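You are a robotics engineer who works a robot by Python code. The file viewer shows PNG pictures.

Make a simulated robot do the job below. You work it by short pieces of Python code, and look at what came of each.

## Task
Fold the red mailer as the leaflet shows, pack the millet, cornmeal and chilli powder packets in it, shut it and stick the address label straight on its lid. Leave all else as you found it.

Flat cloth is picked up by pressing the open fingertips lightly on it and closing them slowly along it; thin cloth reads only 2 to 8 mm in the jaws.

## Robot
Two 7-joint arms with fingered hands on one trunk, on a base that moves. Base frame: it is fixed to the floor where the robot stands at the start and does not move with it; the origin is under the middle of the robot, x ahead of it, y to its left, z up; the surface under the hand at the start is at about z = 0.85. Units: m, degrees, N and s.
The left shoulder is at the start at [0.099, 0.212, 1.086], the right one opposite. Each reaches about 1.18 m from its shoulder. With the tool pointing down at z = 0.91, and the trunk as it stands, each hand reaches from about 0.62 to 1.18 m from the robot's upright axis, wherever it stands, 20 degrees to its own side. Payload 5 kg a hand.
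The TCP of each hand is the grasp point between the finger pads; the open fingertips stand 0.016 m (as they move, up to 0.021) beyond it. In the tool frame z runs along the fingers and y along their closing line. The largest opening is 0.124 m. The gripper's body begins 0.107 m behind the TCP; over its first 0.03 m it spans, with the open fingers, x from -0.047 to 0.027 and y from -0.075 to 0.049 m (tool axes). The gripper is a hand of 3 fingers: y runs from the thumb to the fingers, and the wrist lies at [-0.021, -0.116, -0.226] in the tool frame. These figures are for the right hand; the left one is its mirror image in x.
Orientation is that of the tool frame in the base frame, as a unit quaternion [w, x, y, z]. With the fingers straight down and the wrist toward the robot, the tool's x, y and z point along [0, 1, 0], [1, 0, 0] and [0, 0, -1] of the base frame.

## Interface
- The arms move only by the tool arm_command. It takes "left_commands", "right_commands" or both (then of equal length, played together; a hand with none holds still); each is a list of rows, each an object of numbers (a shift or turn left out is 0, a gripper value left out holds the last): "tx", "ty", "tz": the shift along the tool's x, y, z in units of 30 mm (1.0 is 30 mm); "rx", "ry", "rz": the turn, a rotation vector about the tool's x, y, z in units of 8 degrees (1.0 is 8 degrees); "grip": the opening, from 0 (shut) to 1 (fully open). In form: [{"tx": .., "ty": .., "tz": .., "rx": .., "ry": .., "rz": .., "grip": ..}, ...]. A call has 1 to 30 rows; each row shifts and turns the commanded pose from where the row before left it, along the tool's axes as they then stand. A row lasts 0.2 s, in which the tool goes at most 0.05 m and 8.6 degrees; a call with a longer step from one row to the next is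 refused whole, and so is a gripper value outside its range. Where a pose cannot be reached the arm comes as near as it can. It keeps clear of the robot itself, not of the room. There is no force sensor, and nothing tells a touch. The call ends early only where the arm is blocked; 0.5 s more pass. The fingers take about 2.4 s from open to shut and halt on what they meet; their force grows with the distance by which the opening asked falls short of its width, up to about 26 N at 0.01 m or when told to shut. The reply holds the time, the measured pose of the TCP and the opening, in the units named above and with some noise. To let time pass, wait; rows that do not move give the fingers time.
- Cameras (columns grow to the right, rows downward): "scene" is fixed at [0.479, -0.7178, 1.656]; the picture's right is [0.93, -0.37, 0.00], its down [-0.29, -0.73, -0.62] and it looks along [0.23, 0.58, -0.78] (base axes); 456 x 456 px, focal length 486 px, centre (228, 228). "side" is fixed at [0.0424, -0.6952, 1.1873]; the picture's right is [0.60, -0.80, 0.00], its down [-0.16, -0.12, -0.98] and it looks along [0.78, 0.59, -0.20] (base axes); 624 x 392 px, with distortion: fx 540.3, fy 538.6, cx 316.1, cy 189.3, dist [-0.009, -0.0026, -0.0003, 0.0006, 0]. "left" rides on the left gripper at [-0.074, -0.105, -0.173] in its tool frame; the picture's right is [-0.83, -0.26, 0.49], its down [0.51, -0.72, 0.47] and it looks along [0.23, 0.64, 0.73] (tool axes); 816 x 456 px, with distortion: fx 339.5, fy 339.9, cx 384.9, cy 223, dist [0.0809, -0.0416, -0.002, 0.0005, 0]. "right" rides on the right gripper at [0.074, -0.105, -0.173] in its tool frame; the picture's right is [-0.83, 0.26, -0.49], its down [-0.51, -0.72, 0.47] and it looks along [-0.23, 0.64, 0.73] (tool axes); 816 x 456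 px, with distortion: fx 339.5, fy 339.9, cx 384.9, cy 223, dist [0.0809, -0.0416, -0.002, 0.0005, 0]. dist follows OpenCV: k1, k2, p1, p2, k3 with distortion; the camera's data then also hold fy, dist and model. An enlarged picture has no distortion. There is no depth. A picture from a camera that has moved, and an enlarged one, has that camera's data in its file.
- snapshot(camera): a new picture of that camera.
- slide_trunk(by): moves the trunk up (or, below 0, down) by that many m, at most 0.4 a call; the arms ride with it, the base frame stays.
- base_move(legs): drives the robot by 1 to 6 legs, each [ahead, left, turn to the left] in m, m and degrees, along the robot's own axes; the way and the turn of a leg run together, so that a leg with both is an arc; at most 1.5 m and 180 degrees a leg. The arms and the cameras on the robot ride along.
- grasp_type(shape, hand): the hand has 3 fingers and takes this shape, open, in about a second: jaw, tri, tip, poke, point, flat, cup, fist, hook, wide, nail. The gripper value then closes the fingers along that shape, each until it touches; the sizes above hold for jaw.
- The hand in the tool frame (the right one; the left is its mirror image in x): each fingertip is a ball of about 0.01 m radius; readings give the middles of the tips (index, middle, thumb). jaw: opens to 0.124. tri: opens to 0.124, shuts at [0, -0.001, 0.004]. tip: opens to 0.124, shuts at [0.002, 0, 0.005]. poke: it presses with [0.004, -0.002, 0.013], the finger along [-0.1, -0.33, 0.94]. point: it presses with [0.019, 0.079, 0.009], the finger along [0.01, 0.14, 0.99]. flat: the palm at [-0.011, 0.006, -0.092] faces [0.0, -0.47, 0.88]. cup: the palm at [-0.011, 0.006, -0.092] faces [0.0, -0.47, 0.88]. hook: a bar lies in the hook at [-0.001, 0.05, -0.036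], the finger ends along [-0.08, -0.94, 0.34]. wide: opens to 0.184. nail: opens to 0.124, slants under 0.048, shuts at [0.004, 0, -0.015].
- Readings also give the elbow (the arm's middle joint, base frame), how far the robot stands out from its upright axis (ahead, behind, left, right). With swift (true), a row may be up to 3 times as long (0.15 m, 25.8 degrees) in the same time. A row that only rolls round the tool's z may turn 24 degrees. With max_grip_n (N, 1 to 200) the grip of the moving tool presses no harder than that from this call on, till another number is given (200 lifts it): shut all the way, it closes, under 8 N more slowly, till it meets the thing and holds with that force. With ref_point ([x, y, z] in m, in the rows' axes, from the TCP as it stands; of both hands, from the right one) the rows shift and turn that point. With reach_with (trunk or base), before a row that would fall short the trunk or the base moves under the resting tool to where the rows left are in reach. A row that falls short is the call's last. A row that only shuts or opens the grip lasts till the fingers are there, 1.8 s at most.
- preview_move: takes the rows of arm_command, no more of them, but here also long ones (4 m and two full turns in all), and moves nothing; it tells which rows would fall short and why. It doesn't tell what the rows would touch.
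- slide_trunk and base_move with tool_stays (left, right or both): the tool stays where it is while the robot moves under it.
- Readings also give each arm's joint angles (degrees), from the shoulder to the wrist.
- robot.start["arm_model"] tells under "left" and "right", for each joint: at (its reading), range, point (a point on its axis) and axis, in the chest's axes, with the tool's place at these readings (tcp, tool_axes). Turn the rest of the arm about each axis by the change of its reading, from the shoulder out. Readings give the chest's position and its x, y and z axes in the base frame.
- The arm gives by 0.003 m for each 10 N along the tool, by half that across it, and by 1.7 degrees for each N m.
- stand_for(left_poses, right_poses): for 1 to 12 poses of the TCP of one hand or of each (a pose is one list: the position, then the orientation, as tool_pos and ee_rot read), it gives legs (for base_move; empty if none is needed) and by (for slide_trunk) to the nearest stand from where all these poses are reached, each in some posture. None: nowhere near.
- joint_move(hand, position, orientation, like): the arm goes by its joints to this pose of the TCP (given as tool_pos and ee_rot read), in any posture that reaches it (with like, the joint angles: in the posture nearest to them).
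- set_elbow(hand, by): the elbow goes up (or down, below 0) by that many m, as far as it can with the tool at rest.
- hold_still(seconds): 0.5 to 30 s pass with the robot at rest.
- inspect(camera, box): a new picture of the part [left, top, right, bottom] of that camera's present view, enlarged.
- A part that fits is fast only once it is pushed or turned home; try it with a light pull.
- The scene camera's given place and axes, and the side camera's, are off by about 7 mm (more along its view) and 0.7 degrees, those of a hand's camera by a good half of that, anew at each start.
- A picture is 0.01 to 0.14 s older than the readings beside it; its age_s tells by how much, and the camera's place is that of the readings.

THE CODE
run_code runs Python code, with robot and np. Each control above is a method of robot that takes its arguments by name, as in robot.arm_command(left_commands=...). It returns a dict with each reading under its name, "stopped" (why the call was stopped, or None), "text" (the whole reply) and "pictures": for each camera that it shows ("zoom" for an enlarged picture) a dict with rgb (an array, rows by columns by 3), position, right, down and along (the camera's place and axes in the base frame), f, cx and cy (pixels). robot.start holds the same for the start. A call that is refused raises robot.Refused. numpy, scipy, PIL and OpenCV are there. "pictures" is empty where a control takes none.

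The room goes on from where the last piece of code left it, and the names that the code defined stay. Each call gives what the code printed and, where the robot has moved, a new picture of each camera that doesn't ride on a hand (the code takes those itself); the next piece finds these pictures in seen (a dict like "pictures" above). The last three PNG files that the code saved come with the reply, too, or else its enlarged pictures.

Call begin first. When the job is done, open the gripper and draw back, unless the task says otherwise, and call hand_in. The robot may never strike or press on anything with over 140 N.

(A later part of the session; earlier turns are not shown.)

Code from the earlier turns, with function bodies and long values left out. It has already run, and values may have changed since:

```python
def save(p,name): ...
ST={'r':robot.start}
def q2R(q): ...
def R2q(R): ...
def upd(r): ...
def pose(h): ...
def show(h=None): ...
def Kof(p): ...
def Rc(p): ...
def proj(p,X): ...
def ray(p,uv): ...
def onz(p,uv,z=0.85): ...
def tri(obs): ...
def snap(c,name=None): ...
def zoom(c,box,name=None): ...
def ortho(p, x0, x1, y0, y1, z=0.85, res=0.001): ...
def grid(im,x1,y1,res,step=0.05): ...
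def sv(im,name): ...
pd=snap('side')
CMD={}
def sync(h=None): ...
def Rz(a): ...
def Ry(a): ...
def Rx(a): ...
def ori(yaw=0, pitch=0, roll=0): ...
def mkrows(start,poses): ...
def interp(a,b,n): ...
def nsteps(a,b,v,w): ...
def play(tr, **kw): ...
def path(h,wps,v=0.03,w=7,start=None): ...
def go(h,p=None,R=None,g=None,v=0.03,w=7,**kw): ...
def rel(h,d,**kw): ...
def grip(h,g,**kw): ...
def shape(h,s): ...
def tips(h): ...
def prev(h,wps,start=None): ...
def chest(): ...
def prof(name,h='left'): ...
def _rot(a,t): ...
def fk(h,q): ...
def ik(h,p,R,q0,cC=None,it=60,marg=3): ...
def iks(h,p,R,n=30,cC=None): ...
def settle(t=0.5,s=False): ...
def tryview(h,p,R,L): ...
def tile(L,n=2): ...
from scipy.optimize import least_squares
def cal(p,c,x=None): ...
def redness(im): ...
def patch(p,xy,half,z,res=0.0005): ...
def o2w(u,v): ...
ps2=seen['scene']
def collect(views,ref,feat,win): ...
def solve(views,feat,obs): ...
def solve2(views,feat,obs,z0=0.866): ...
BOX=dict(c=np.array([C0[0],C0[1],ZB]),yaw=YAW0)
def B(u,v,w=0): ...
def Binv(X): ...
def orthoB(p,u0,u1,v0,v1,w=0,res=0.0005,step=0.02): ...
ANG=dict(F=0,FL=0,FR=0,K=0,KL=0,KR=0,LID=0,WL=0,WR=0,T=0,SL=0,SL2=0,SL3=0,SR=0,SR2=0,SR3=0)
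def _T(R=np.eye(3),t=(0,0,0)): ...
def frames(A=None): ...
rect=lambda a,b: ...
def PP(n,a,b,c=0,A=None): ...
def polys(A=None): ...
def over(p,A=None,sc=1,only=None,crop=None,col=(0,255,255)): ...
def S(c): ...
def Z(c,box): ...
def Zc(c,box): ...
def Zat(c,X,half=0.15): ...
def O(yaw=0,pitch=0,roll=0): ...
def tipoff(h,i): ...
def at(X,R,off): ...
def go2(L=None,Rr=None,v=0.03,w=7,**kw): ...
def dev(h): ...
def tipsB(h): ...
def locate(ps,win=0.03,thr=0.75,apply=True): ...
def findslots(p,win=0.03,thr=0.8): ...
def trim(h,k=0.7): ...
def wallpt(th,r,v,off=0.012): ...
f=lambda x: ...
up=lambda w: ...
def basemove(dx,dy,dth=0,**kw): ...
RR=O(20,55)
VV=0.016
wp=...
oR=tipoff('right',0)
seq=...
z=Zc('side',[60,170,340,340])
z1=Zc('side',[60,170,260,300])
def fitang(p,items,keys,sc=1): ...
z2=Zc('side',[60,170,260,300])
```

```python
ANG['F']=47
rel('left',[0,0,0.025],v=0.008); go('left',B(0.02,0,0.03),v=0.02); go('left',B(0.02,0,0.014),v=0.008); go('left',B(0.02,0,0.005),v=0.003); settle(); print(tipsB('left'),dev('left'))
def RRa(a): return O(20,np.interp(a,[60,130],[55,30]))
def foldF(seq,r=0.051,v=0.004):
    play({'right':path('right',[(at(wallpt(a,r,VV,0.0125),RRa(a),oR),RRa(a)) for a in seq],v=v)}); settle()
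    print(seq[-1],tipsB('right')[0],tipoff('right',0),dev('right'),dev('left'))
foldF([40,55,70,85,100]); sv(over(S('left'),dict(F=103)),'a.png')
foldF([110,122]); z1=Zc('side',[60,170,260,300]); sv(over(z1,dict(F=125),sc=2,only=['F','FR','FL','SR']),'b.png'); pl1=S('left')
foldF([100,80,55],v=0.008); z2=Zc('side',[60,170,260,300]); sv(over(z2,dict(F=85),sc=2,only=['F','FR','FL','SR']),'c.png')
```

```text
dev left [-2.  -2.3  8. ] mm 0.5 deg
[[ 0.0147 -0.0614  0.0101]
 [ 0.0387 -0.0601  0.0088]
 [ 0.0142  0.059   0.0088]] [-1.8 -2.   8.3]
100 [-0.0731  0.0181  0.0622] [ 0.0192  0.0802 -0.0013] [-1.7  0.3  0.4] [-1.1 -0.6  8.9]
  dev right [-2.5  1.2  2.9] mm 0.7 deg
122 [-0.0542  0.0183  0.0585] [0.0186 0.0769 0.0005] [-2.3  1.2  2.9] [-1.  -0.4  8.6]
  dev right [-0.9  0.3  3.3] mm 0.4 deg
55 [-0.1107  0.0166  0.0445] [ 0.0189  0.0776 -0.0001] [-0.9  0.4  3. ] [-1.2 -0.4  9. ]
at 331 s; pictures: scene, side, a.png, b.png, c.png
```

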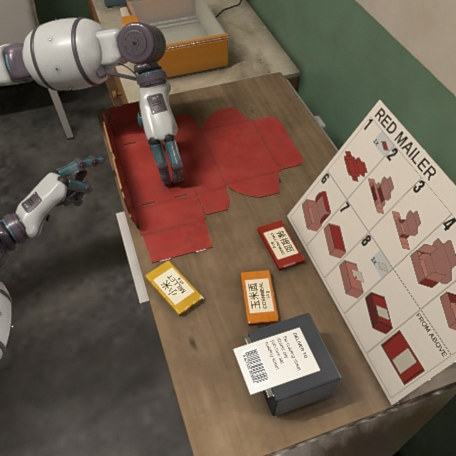

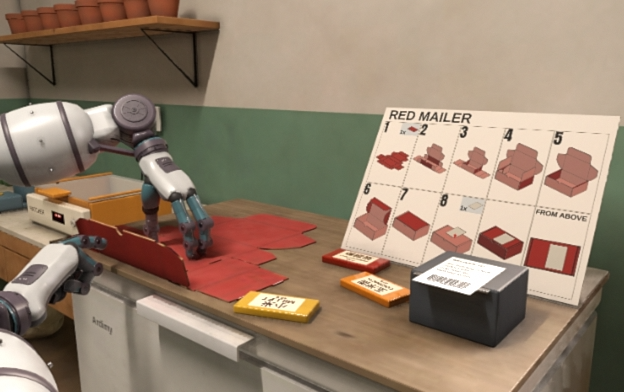

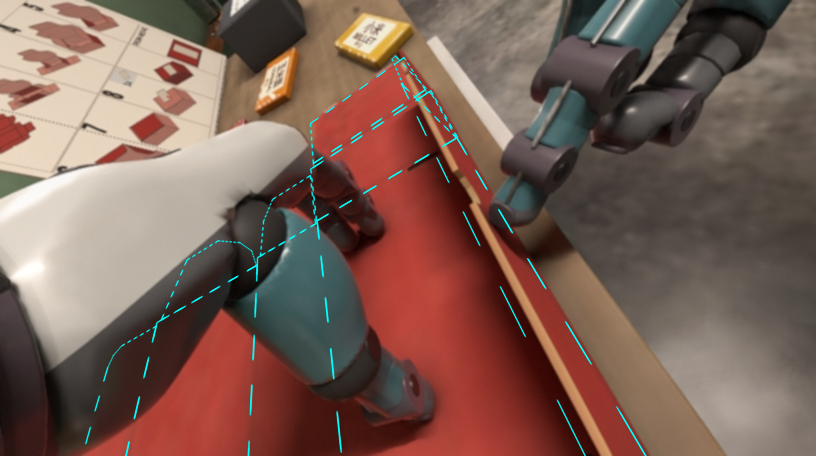

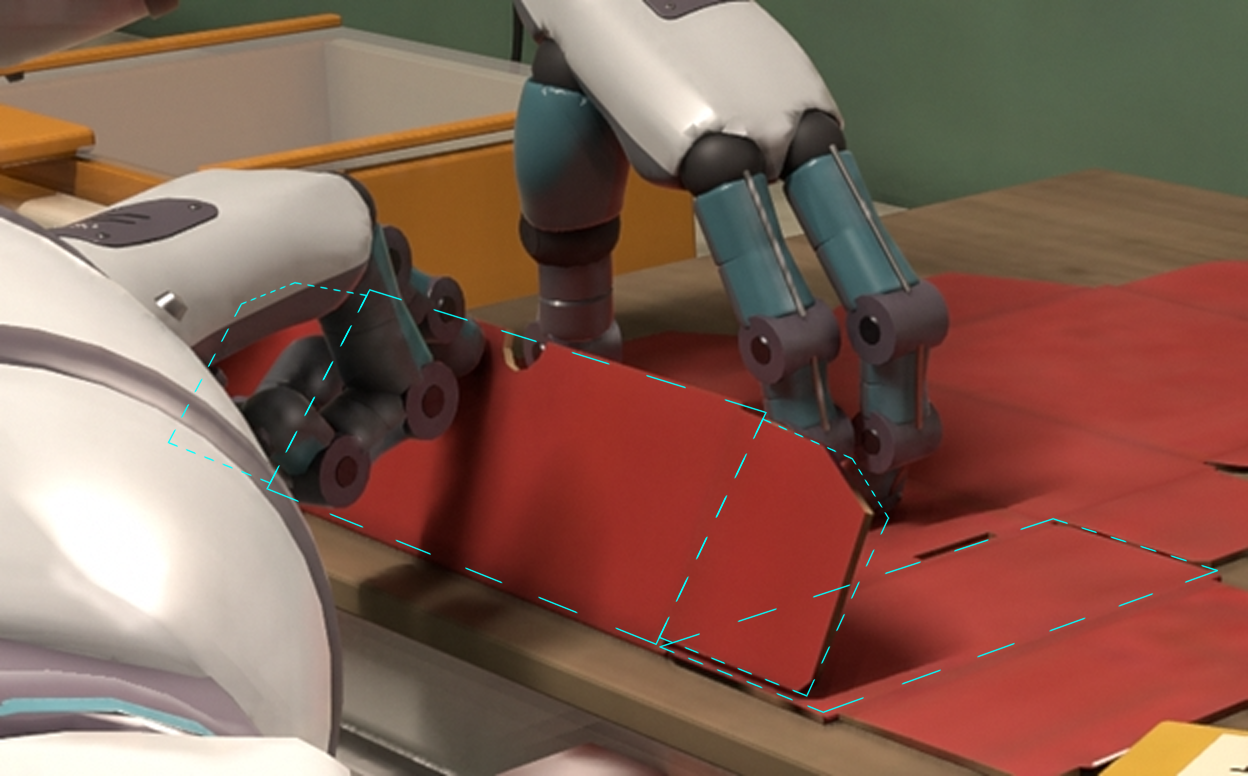

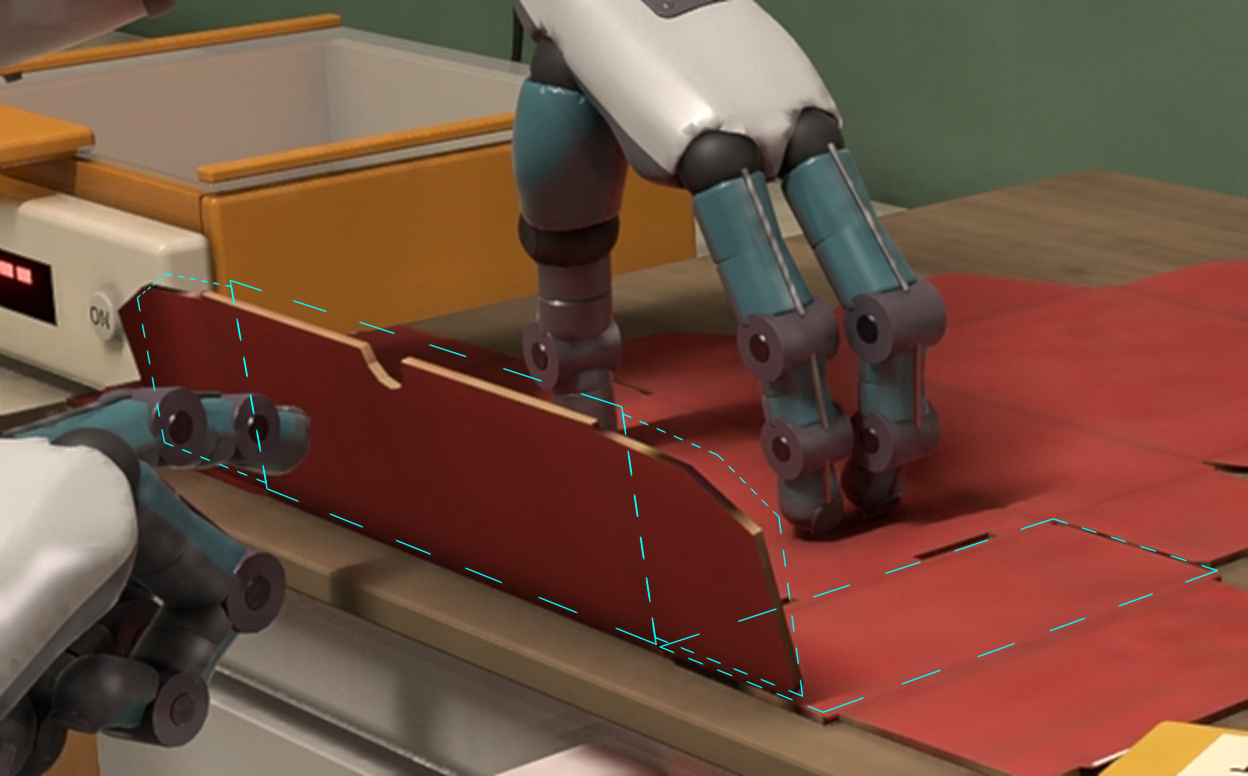

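```python
ANG['F']=80; fitang(z2,[('F',0.069,0.1045,(600,421))],['F'],2); ANG['F']=118; fitang(z1,[('FR',0.0655,-0.052,(873,515))],['F'],2)
foldF([75,95,110,122,134]); z1=Zc('side',[60,170,260,300]); sv(over(z1,dict(F=132),sc=2,only=['F','FR','FL','SR']),'b.png')
foldF([110,85,60],v=0.008); z2=Zc('side',[60,170,260,300]); sv(over(z2,dict(F=90),sc=2,only=['F','FR','FL','SR']),'c.png')
```

```text
{'F': np.float64(78.9)} [-1.1 -2.4]
{'F': np.float64(119.3)} [ 0.6 -1.6]
  dev right [-1.9  1.7  1. ] mm 0.6 deg
134 [-0.0434  0.0181  0.0531] [ 0.0189  0.0776 -0.0001] [-2.1  0.6  1.2] [-1.  -0.3  8.9]
60 [-0.1071  0.0172  0.0469] [ 0.0186  0.0786 -0.0011] [-0.7  1.3  0.9] [-1.4 -0.7  8.7]
at 339 s; pictures: scene, side, b.png, c.png
```

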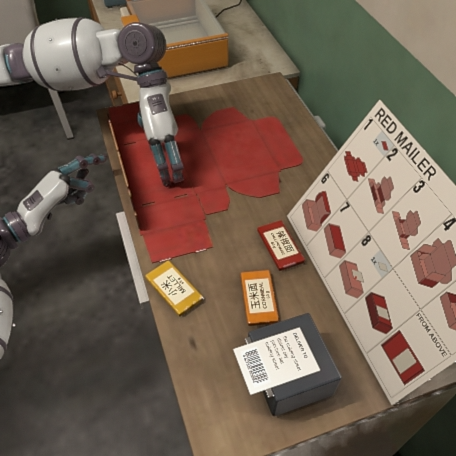

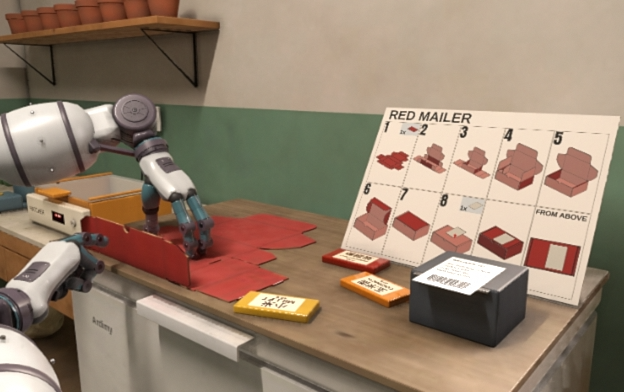

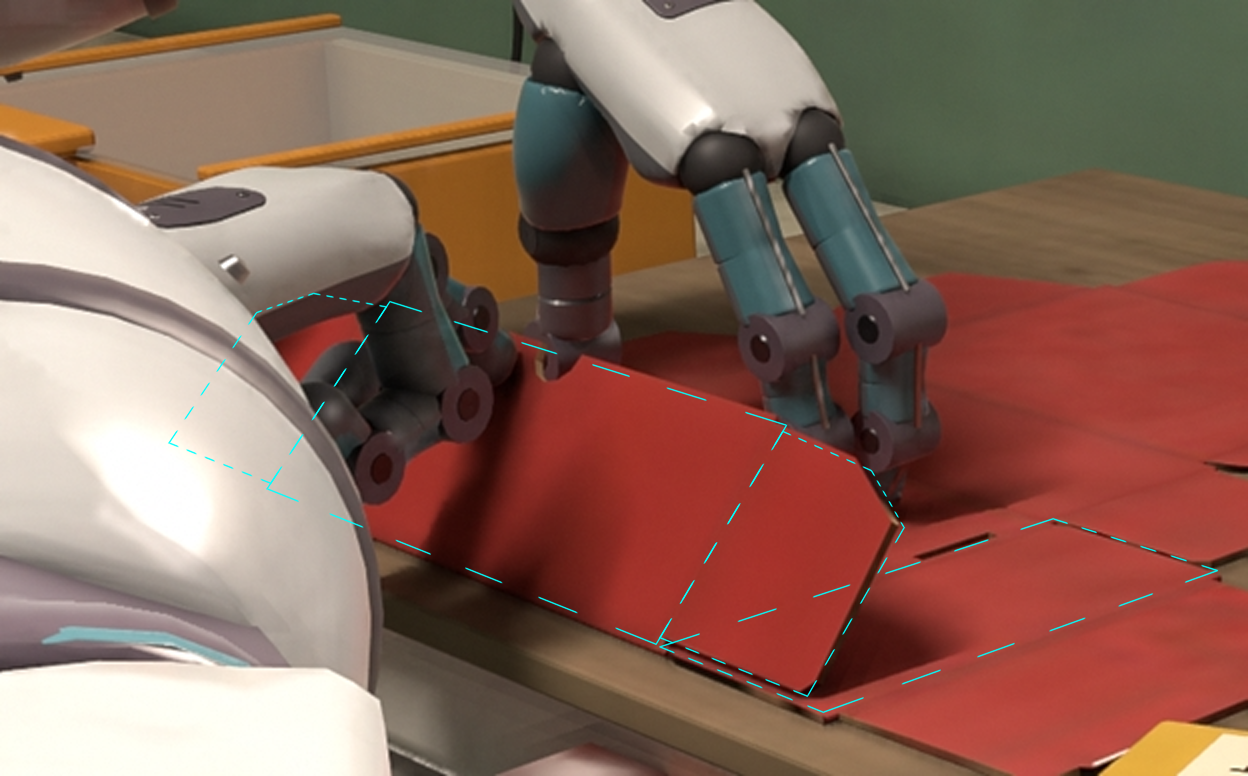

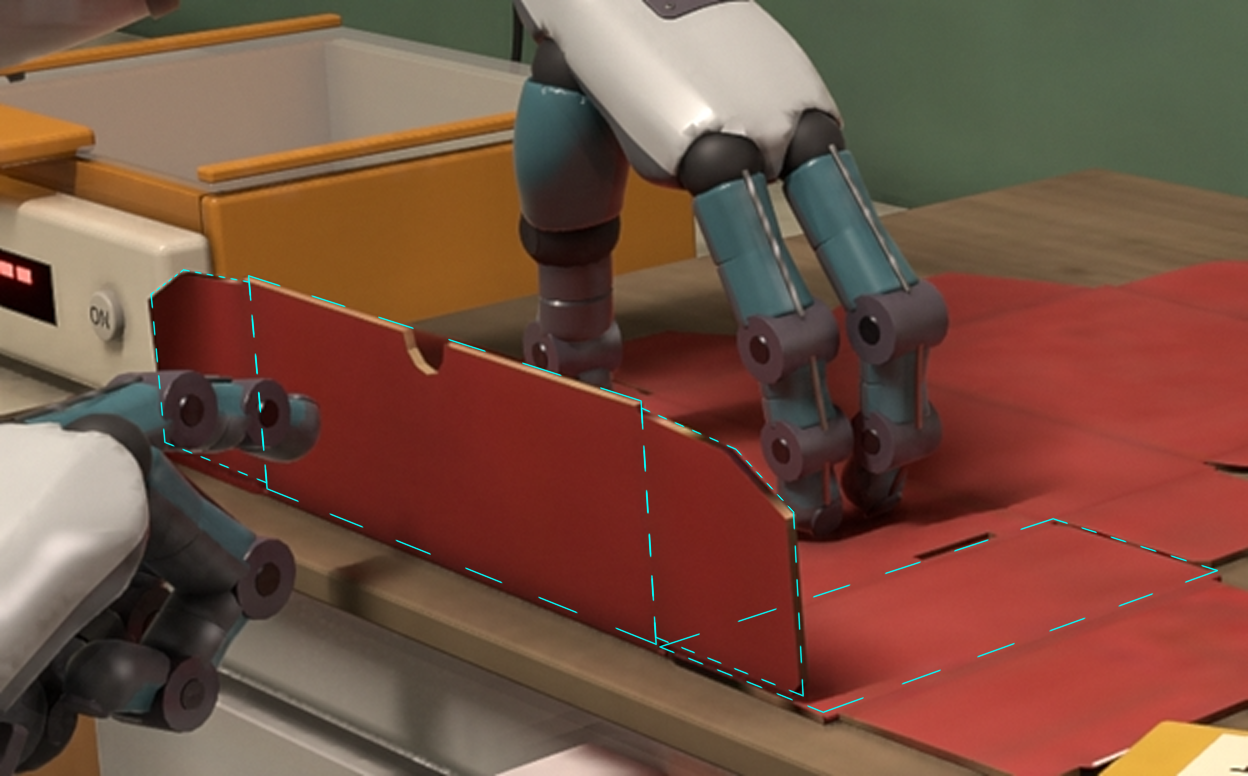

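```python
ANG['F']=90
play({'right':path('right',[(CMD['right'][0]+[-0.04,-0.03,0.02],None),(B(-0.18,-0.17,0.16),O(35,25))])})
shape('right','nail'); grip('right',0.38); settle(); print(ST['r']['right_fingertips'])
oT=tipoff('right',2); RR=O(85,8)
wp=[(at(B(0.0,-0.272,0.09),RR,oT),RR),(at(B(0.0,-0.272,0.008),RR,oT),RR)]
t=prev('right',wp); print(t)
if t.startswith('every'):
    go('right',*wp[0]); settle(0.8); trim('right')
    go('right',at(B(0.0,-0.272,0.016),RR,oT),v=0.012); settle()
    for w in [0.012,0.010,0.008,0.007,0.006,0.005]:
        go('right',at(B(0.0,-0.272,w),RR,oT),v=0.004); settle(); print(w,tipsB('right')[2],dev('right'),tipoff('right',2))
        if tipsB('right')[2][2]-w>0.002: break
    sv(over(S('right')),'a.png'); sv(over(Zat('side',B(0,-0.255,0.01),0.07),sc=2),'b.png')
```

```text
[[0.0032, 0.0329, -0.015], [-0.0136, -0.0049, -0.0569], [0.0023, -0.0337, -0.0167]]
every row is in reach
right fingertips at the last pose, as now bent (base frame): [[0.621, -0.115, 0.882], [0.63, -0.161, 0.919], [0.611, -0.181, 0.875]]
  dev right [0.1 1.9 1.6] mm 0.1 deg
  dev right [-0.2  2.5  1.6] mm 0.1 deg
0.012 [-0.0006 -0.2693  0.0144] [-0.3  2.6  1.7] [ 0.0025 -0.0336 -0.0173]
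at 351 s; pictures: scene, side, a.png, b.png
```

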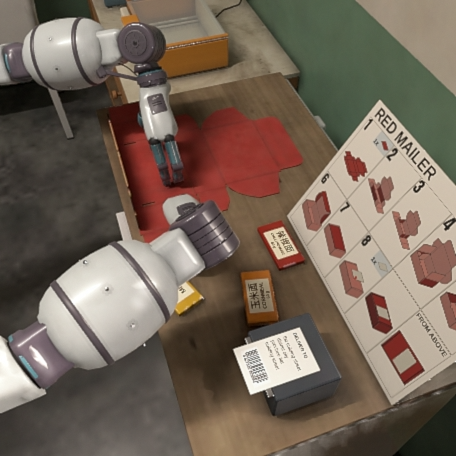

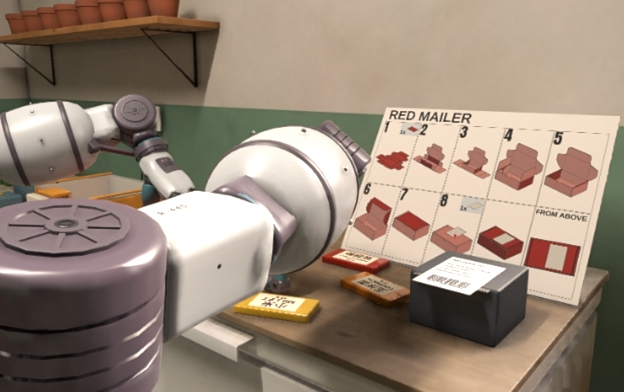

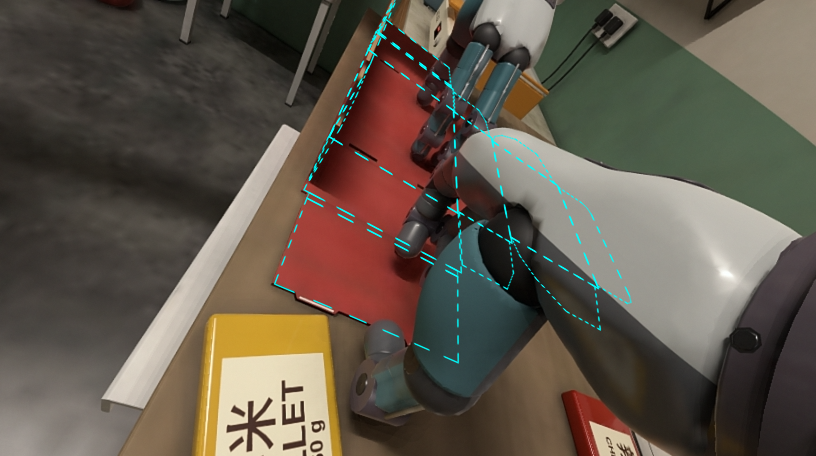

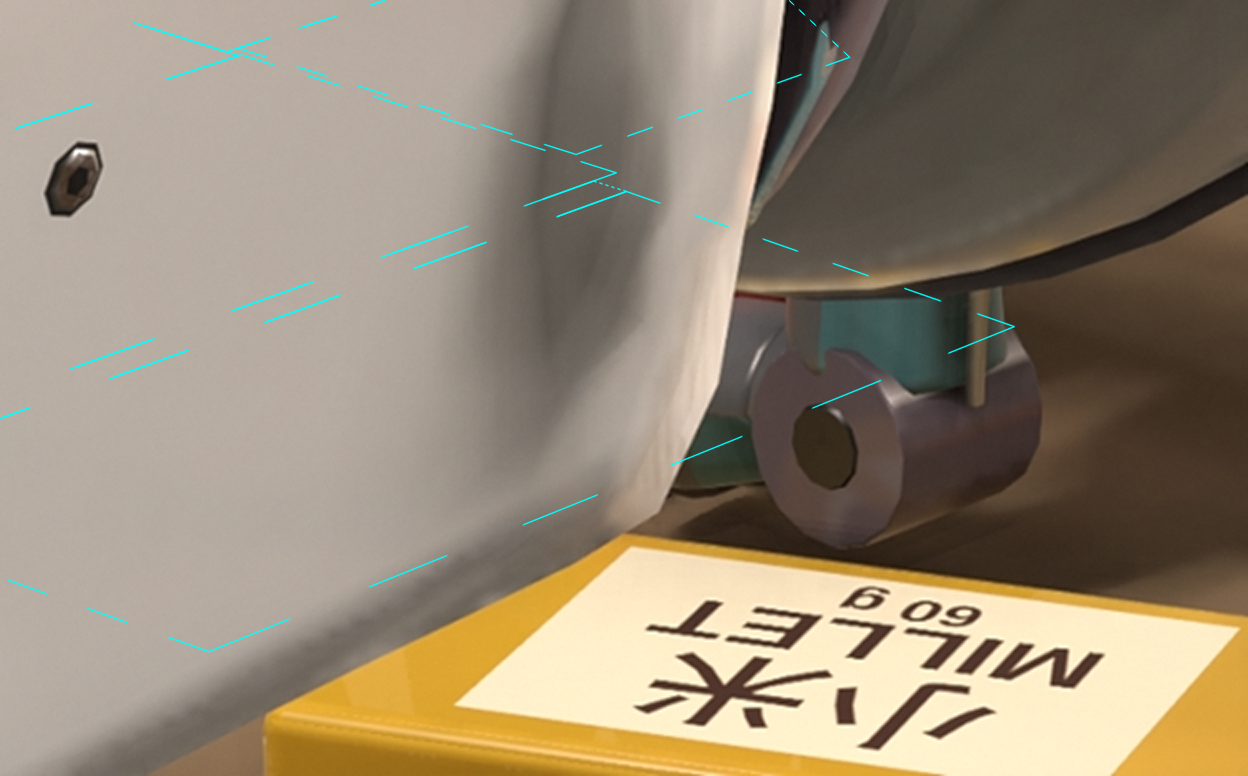

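```python
UU=0.008
for w in [0.011,0.009,0.007,0.005,0.004,0.003]:
    go('right',at(B(UU,-0.274,w),RR,oT),v=0.004); settle(); print(w,tipsB('right')[2],dev('right'),tipoff('right',2))
    if tipsB('right')[2][2]-w>0.004: break
W0=w
ims=[]
for v in [-0.268,-0.263,-0.259,-0.255]:
    go('right',at(B(UU,v,W0),RR,oT),v=0.002); settle(); print(v,tipsB('right')[2],dev('right'),tipoff('right',2))
    ims.append(over(Zc('right',[260,250,480,440]),only=['SR3']))
sv(tile(ims),'a.png')
```

```text
0.011 [ 0.0069 -0.2727  0.0133] [-0.9  1.3  1.6] [ 0.0025 -0.0336 -0.0173]
  dev right [-2.3  1.4  0.9] mm 0.1 deg
0.009 [ 0.0054 -0.2728  0.0109] [-2.4  1.3  1.2] [ 0.0025 -0.0336 -0.0173]
  dev right [-2.   2.4  1.6] mm 0.1 deg
0.007 [ 0.0058 -0.2715  0.0094] [-2.   2.6  1.7] [ 0.0025 -0.0336 -0.0173]
  dev right [-0.8  2.3  1.3] mm 0.2 deg
0.005 [ 0.0072 -0.2725  0.0069] [-0.7  1.9  1.6] [ 0.0024 -0.0341 -0.0169]
  dev right [-0.9  2.4  2.1] mm 0.2 deg
0.004 [ 0.0066 -0.2725  0.0057] [-0.8  2.6  2.3] [ 0.0028 -0.0349 -0.0161]
  dev right [-0.5  2.   2.9] mm 0.3 deg
0.003 [ 0.0076 -0.2744  0.0072] [-0.2  1.1  3.6] [ 0.0025 -0.0352 -0.0172]
  dev right [-1.9  0.2  3.6] mm 0.3 deg
-0.268 [ 0.0065 -0.2678  0.0071] [-0.9  1.3  4.8] [ 0.0028 -0.035  -0.0159]
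  dev right [-0.2 -0.2  2.8] mm 0.3 deg
-0.263 [ 0.0073 -0.2648  0.0066] [-0.2 -0.2  2.8] [ 0.0025 -0.0353 -0.0175]
  dev right [-1.7 -4.4  4.7] mm 0.5 deg
-0.259 [ 0.0047 -0.2647  0.0071] [-1.5 -4.6  4.4] [ 0.0042 -0.0351 -0.0164]
  dev right [-1.2 -2.6  3.1] mm 0.5 deg
-0.255 [ 0.006  -0.2573  0.0067] [-0.4 -2.2  3.5] [ 0.0039 -0.0341 -0.0167]
at 364 s; pictures: scene, side, a.png
```

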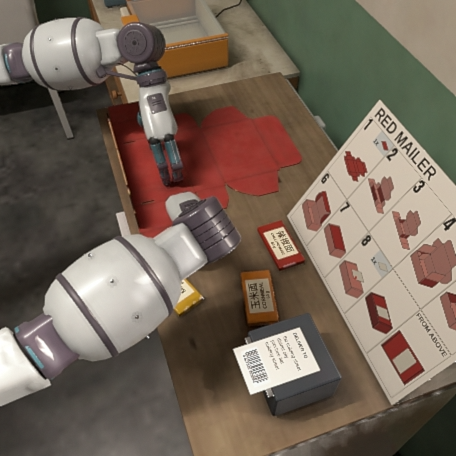

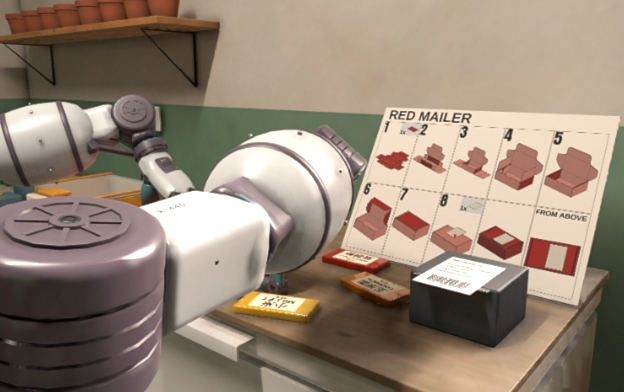

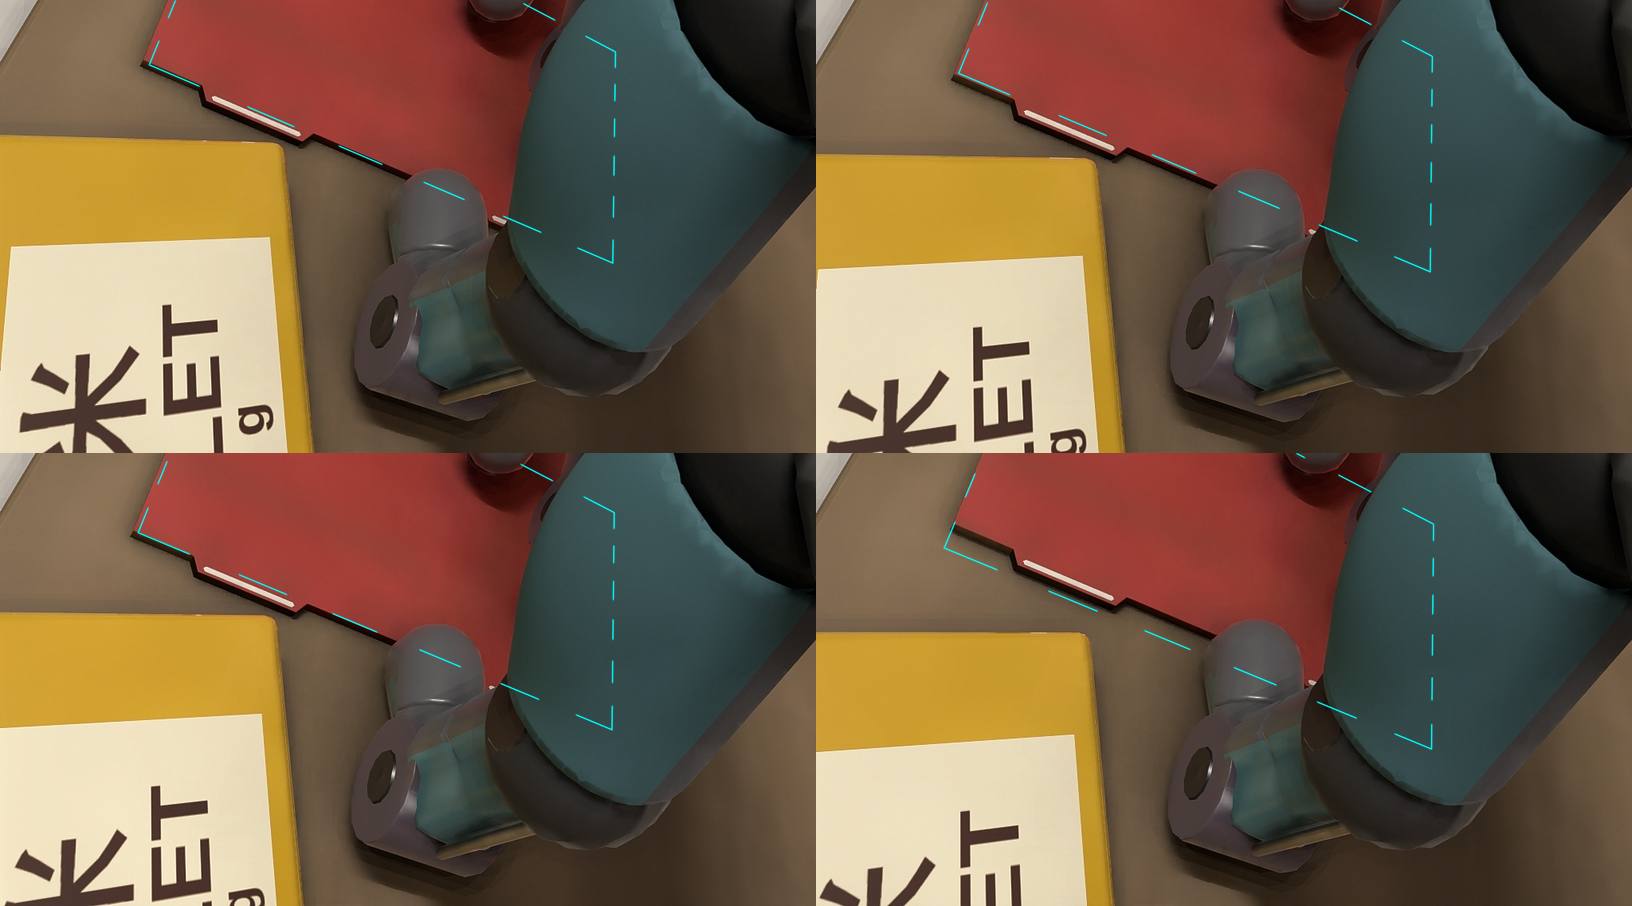

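```python
ims=[]
for v,w in [(-0.2555,0.010),(-0.255,0.022)]:
    go('right',at(B(UU,v,w),RR,oT),v=0.002); settle(); print(v,tipsB('right')[2],dev('right'),tipoff('right',2))
    ims.append(over(Zc('right',[220,200,500,440]),only=['SR3']))
sv(tile(ims),'a.png')
```

```text
-0.2555 [ 0.006  -0.2569  0.0114] [-0.6 -1.   0.9] [ 0.0036 -0.0342 -0.0172]
  dev right [-2.4 -2.6  0.3] mm 0.2 deg
-0.255 [ 0.0047 -0.2574  0.0232] [-2.3 -2.1  0.8] [ 0.0033 -0.034  -0.0171]
at 368 s; pictures: scene, side, a.png
```

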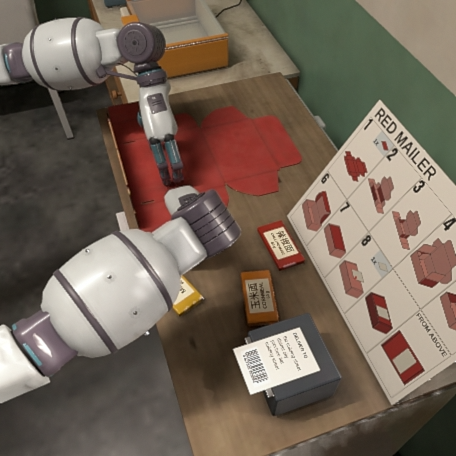

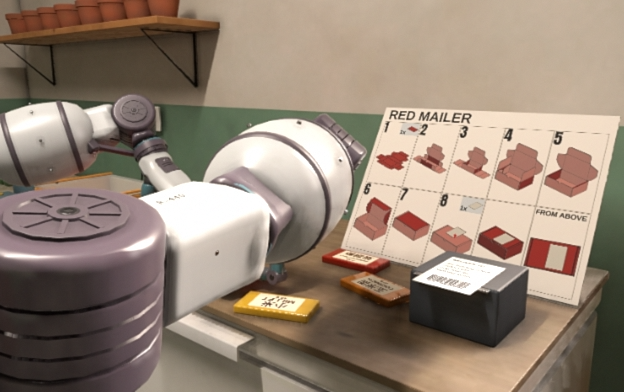

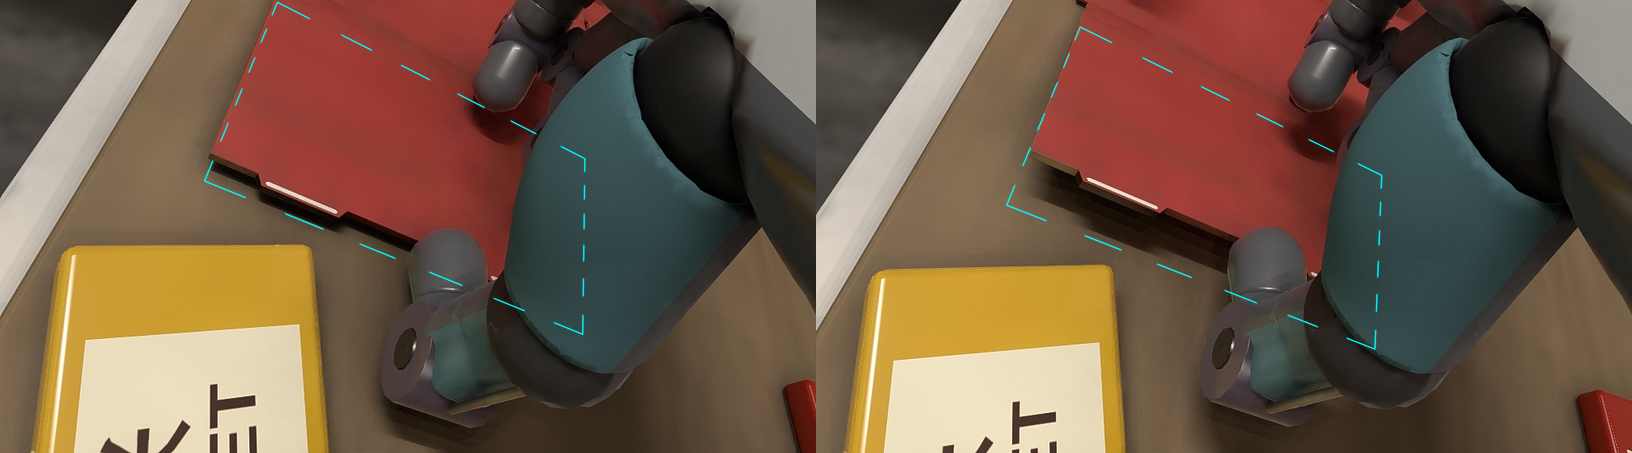

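```python
go('right',at(B(UU,-0.257,0.008),RR,oT),v=0.004); go('right',at(B(UU,-0.272,0.008),RR,oT),v=0.004); go('right',at(B(UU,-0.272,0.10),RR,oT),v=0.02)
rel('left',[0,0,0.02],v=0.006); rel('left',[0,0,0.09]); settle()
pl_,pr_=S('left'),S('right'); locate([pl_,pr_],0.012)
go('right',[0.55,-0.22,1.05],ori(30,10)); settle()
zs=Zc('scene',[80,80,330,270]); sv(over(zs,sc=2),'a.png'); sv(over(pl_),'b.png'); sv(over(S('right')),'c.png'); show()
```

```text
[(2, [-0.002, 0.0025], 0.93), (0, [0.0025, 0.0085], 0.8), (2, [0.002, 0.0065], 0.92)]
shift [ 0.0013  0.0069 -0.6856] res 0.0039
{'c': array([0.6303, 0.0968, 0.8659]), 'yaw': np.float64(-4.144780182084139)}
  dev right [-3.4  0.6  1.6] mm 0.2 deg
left p [0.647  0.0892 0.9809] y [ 0.01 -1.    0.02] z [-0.   -0.02 -1.  ] open 0.098 jaw J [123.4, 12.3, -58.8, 43.3, 98.3, -89.1, -58.1] elb [0.2721, 0.3677, 1.0834]
right p [ 0.5468 -0.2193  1.0515] y [0.85 0.49 0.17] z [ 0.15  0.09 -0.98] open 0.0476 nail J [136.7, 61.0, -84.1, 94.9, 92.3, -57.7, 5.5] elb [0.0539, -0.5268, 1.1388]
t 378.1 base [-0.2987, 0.0848, -0.3] trunk [-0.276, 0.287]
at 378 s; pictures: scene, side, a.png, b.png, c.png
```

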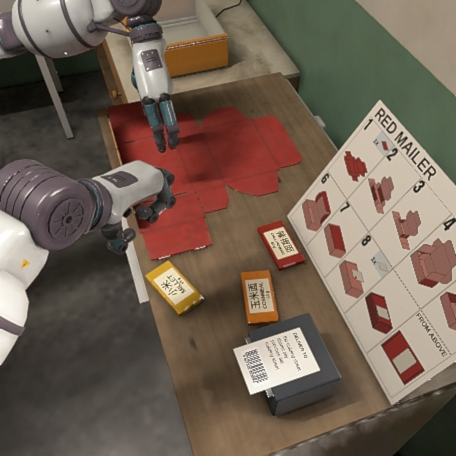

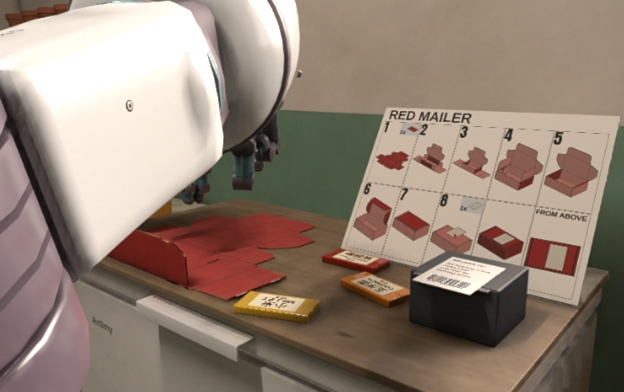

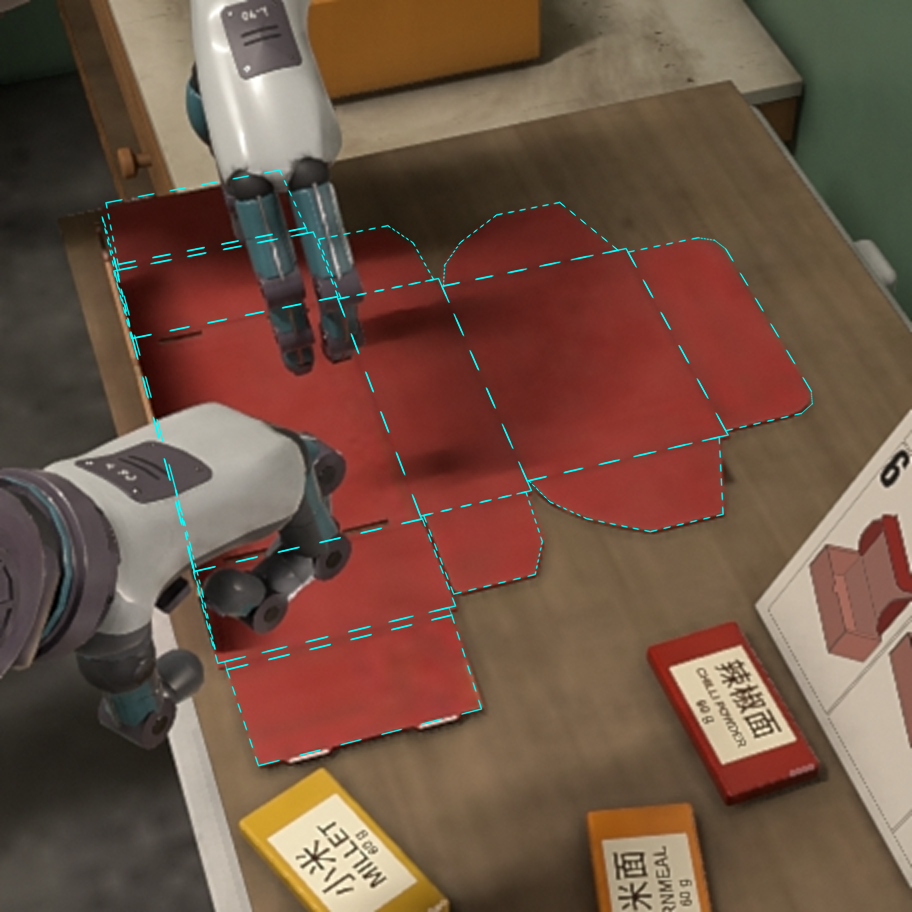

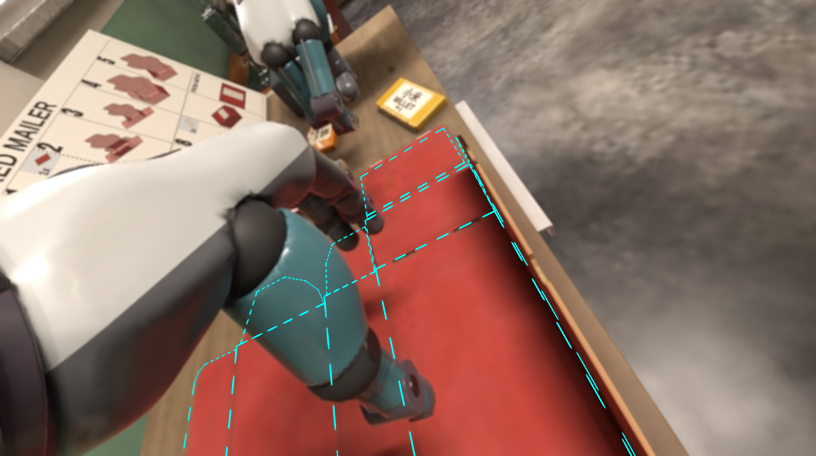

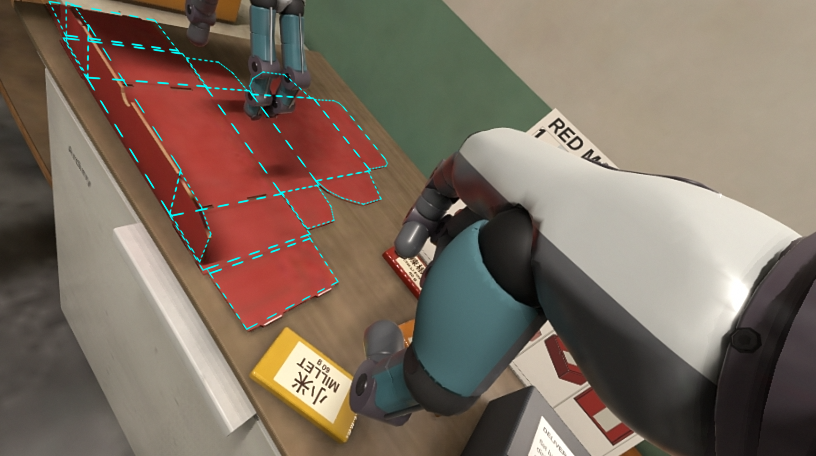

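```python
go2(([0.60,0.30,1.06],ori(-60,5)),([0.52,-0.15,1.06],ori(55,5)))
basemove(0.20,0.01)
shape('right','jaw'); grip('right',0.7); shape('left','nail'); grip('left',0.38); settle()
oT=tipoff('left',2); print(ST['r']['left_fingertips'],ST['r']['right_fingertips'])
RL=O(-85,8)
def RotK(th): return Rz(BOX['yaw'])@Ry(-th)@Rz(-BOX['yaw'])
def onK(th,r,v,n): return B(0.0695,0,0)+RotK(th)@Rz(BOX['yaw'])@np.array([r,v,n])
wp=[(at(B(0.222,0.178,0.09),RL,oT),RL),(at(B(0.222,0.178,0.005),RL,oT),RL)]+[(at(onK(a,0.152,0.165,0.007),RotK(a*0.8)@RL,oT),RotK(a*0.8)@RL) for a in (10,25,40)]
print(prev('left',wp)); print(prev('right',[(B(0,-0.02,0.12),O(86,1)),(B(0,-0.02,0.005),O(86,1))])); show()
```

```text
dev left [-2.7  1.2 -1.1] mm 0.3 deg
[-0.0965, 0.0979, 0.1]
[[-0.003, 0.0329, -0.0149], [0.0134, -0.0039, -0.0567], [-0.0029, -0.0337, -0.0152]] [[0.0077, 0.0535, 0.0047], [-0.0156, 0.0531, 0.0051], [0.0003, -0.0545, 0.0046]]
every row is in reach
left fingertips at the last pose, as now bent (base frame): [[0.819, 0.181, 0.979], [0.813, 0.225, 1.017], [0.823, 0.247, 0.969]]
every row is in reach
right fingertips at the last pose, as now bent (base frame): [[0.629, 0.131, 0.868], [0.652, 0.127, 0.868], [0.622, 0.024, 0.867]]
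left p [0.7996 0.3138 1.0586] y [ 0.5  -0.86  0.09] z [ 0.05 -0.08 -1.  ] open 0.0475 nail J [119.6, 39.7, -53.5, 72.9, 95.4, -82.1, -28.4] elb [0.3857, 0.5919, 1.0675]
right p [ 0.7223 -0.1353  1.0599] y [0.56 0.82 0.09] z [ 0.05  0.08 -1.  ] open 0.0873 jaw J [134.6, 54.3, -79.9, 89.7, 108.9, -67.1, -19.4] elb [0.3049, -0.4848, 1.142]
t 390.9 base [-0.0965, 0.0979, 0.1] trunk [-0.278, 0.285]
at 391 s; pictures: scene, side
```

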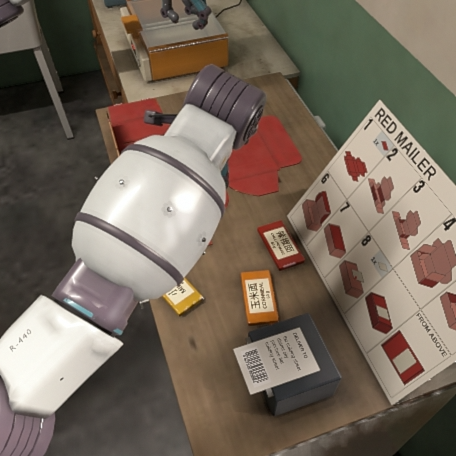

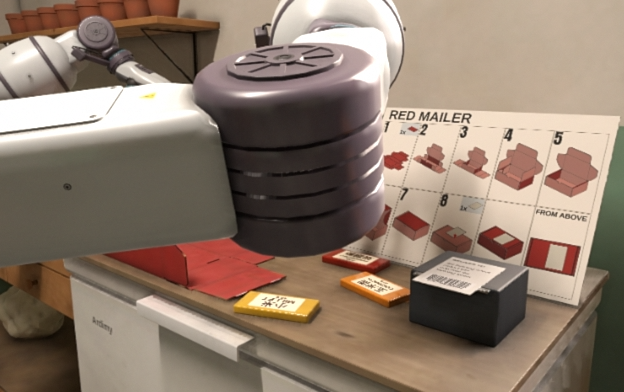

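```python
cs,cd=cal(ps2,'scene'),cal(pd,'side')
for n,a,b in [('leaf TL',(381,100),(387,108)),('leaf BL',(287,216),(341,248)),('leaf BR',(392,404),(578,305)),('hatch near-right top',(226,37),(170,184)),('hatch front-right top',(147,55),(88,199)),('disp top FL',(247,335),(411,281)),('disp top BR',(342,377),(528,268))]:
    X,e=tri([(cs,a),(cd,b)]); print(n,X,np.round(e,4))
go('right',B(0,-0.02,0.12),O(86,1)); go('left',*wp[0]); settle(0.8); trim('left'); trim('right')
pl_,pr_=S('left'),S('right'); locate([pl_,pr_],0.012)
sv(over(pl_),'a.png'); sv(over(pr_),'b.png'); show()
```

```text
leaf TL [ 1.0039 -0.1571  1.124 ] [0.0002 0.0002]
leaf BL [ 0.8486 -0.1534  0.8677] [0. 0.]
leaf BR [ 0.8303 -0.5711  0.8678] [0.0003 0.0003]
hatch near-right top [0.9722 0.5045 0.8951] [0.0013 0.0013]
hatch front-right top [0.7314 0.5065 0.8936] [0.0049 0.0049]
disp top FL [ 0.6494 -0.3983  0.9214] [0.0017 0.0017]
disp top BR [ 0.7531 -0.5196  0.9344] [0.0007 0.0007]
  dev right [ 3.7 -0.3  1.2] mm 0.5 deg
[(2, [0.0005, -0.003], 0.82), (0, [-0.001, 0.0005], 0.95)]
shift [-0.0002 -0.0015  0.4198] res 0.0018
{'c': array([0.6299, 0.0953, 0.8659]), 'yaw': np.float64(-3.7249988898064235)}
left p [0.8679 0.2222 0.9455] y [ 0.02 -0.99  0.14] z [ 0.   -0.14 -0.99] open 0.0475 nail J [118.7, 19.0, -52.8, 39.1, 100.8, -91.3, -69.3] elb [0.4598, 0.4374, 1.0542]
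right p [0.6321 0.0763 0.9883] y [0.14 0.99 0.01] z [ 0.01  0.01 -1.  ] open 0.0873 jaw J [130.2, 40.7, -81.1, 99.5, 109.5, -65.9, -23.9] elb [0.3879, -0.3997, 1.1259]
t 396.2 base [-0.0965, 0.0979, 0.1] trunk [-0.278, 0.285]
at 396 s; pictures: scene, side, a.png, b.png
```

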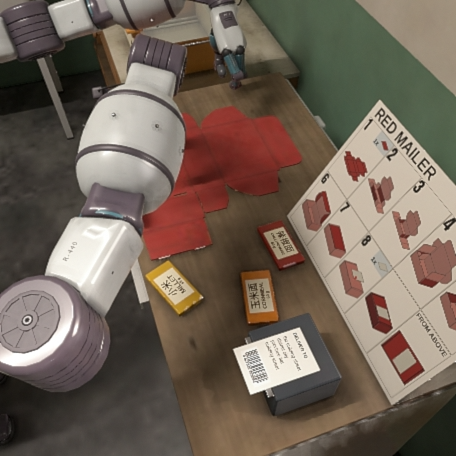

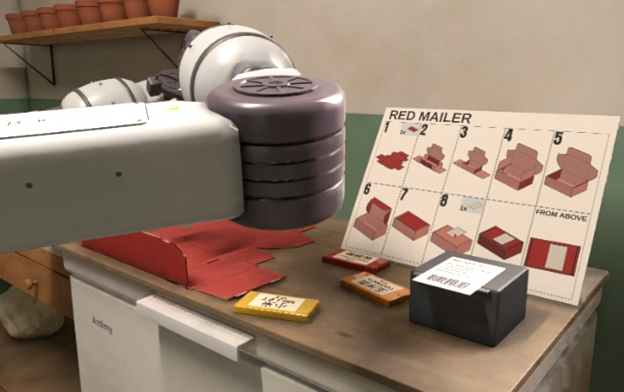

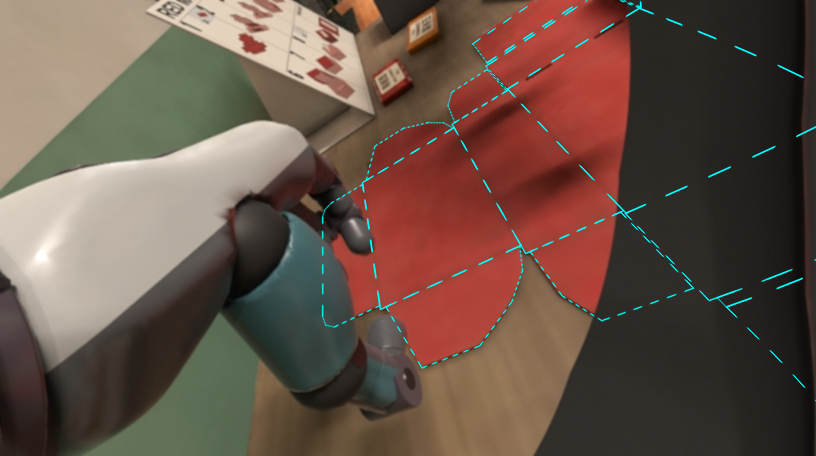

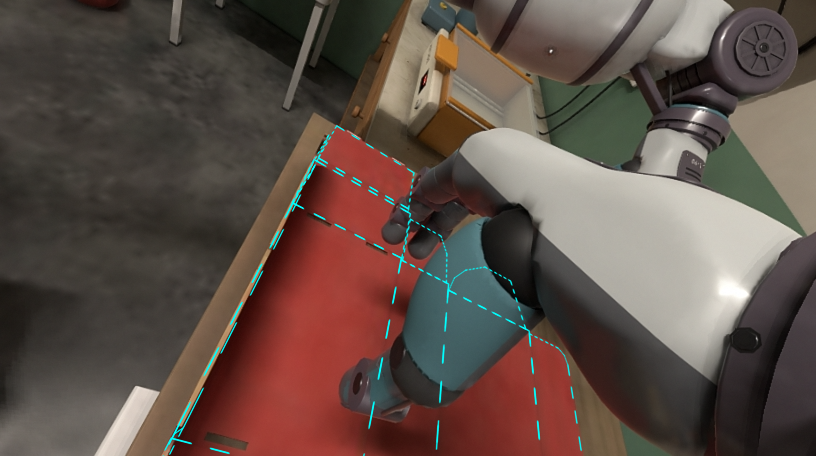

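```python
def press(h,X,R,w1=0.005):
    go(h,X+up(0.03),R,v=0.02); go(h,X+up(0.015),v=0.008); go(h,X+up(w1),v=0.003); settle(); print('hold',h,tipsB(h).tolist(),dev(h))
press('right',B(0.0,-0.02,0),O(86,1))
go('left',at(B(0.222,0.178,0.016),RL,oT),v=0.012); settle(); trim('left')
for w in [0.009,0.007,0.005]:
    go('left',at(B(0.222,0.178,w),RL,oT),v=0.004); settle(); print(w,tipsB('left')[2],dev('left'))
ims=[]
for v in [0.169,0.165,0.162]:
    go('left',at(B(0.222,v,0.0045),RL,oT),v=0.002); settle(); print(v,tipsB('left')[2],dev('left'))
ims.append(over(S('left')))
def liftK(seq,r=0.1525,v0=0.163,k=0.8,v=0.003):
    play({'left':path('left',[(at(onK(a,r,v0,0.007),RotK(a*k)@RL,oT),RotK(a*k)@RL) for a in seq],v=v)}); settle(); print(seq[-1],tipsB('left')[2],dev('left'),dev('right'))
liftK([3,6,10]); ims.append(over(S('left'),dict(K=10))); ims.append(over(S('right'),dict(K=10)))
sv(tile(ims),'a.png')
```

```text
dev right [-3.7 -0.5 -0.1] mm 0.3 deg
  dev right [-2.8 -0.3 -0.2] mm 0.4 deg
  dev right [-1.6  1.2 10. ] mm 0.5 deg
hold right [[-0.0056, 0.0351, 0.011], [0.0178, 0.033, 0.0119], [-0.0055, -0.0735, 0.0111]] [-1.6  1.3 10.3]
0.009 [0.2216 0.1774 0.0081] [-0.3 -0.5 -1.1]
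0.007 [0.223  0.1769 0.0086] [ 1.  -1.1  1.4]
0.005 [0.2224 0.1781 0.0059] [0.5 0.2 0.7]
0.169 [0.2208 0.1692 0.0071] [-0.6 -0.4  0.7]
0.165 [0.2228 0.1667 0.0049] [-0.2  0.6  0.5]
  dev left [0.5 1.9 1.9] mm 0.3 deg
0.162 [0.2225 0.1643 0.005 ] [0.8 1.6 0.5]
10 [0.2191 0.1634 0.0341] [ 0.6 -0.4 -1.4] [-1.7  0.5  8.1]
at 414 s; pictures: scene, side, a.png
```

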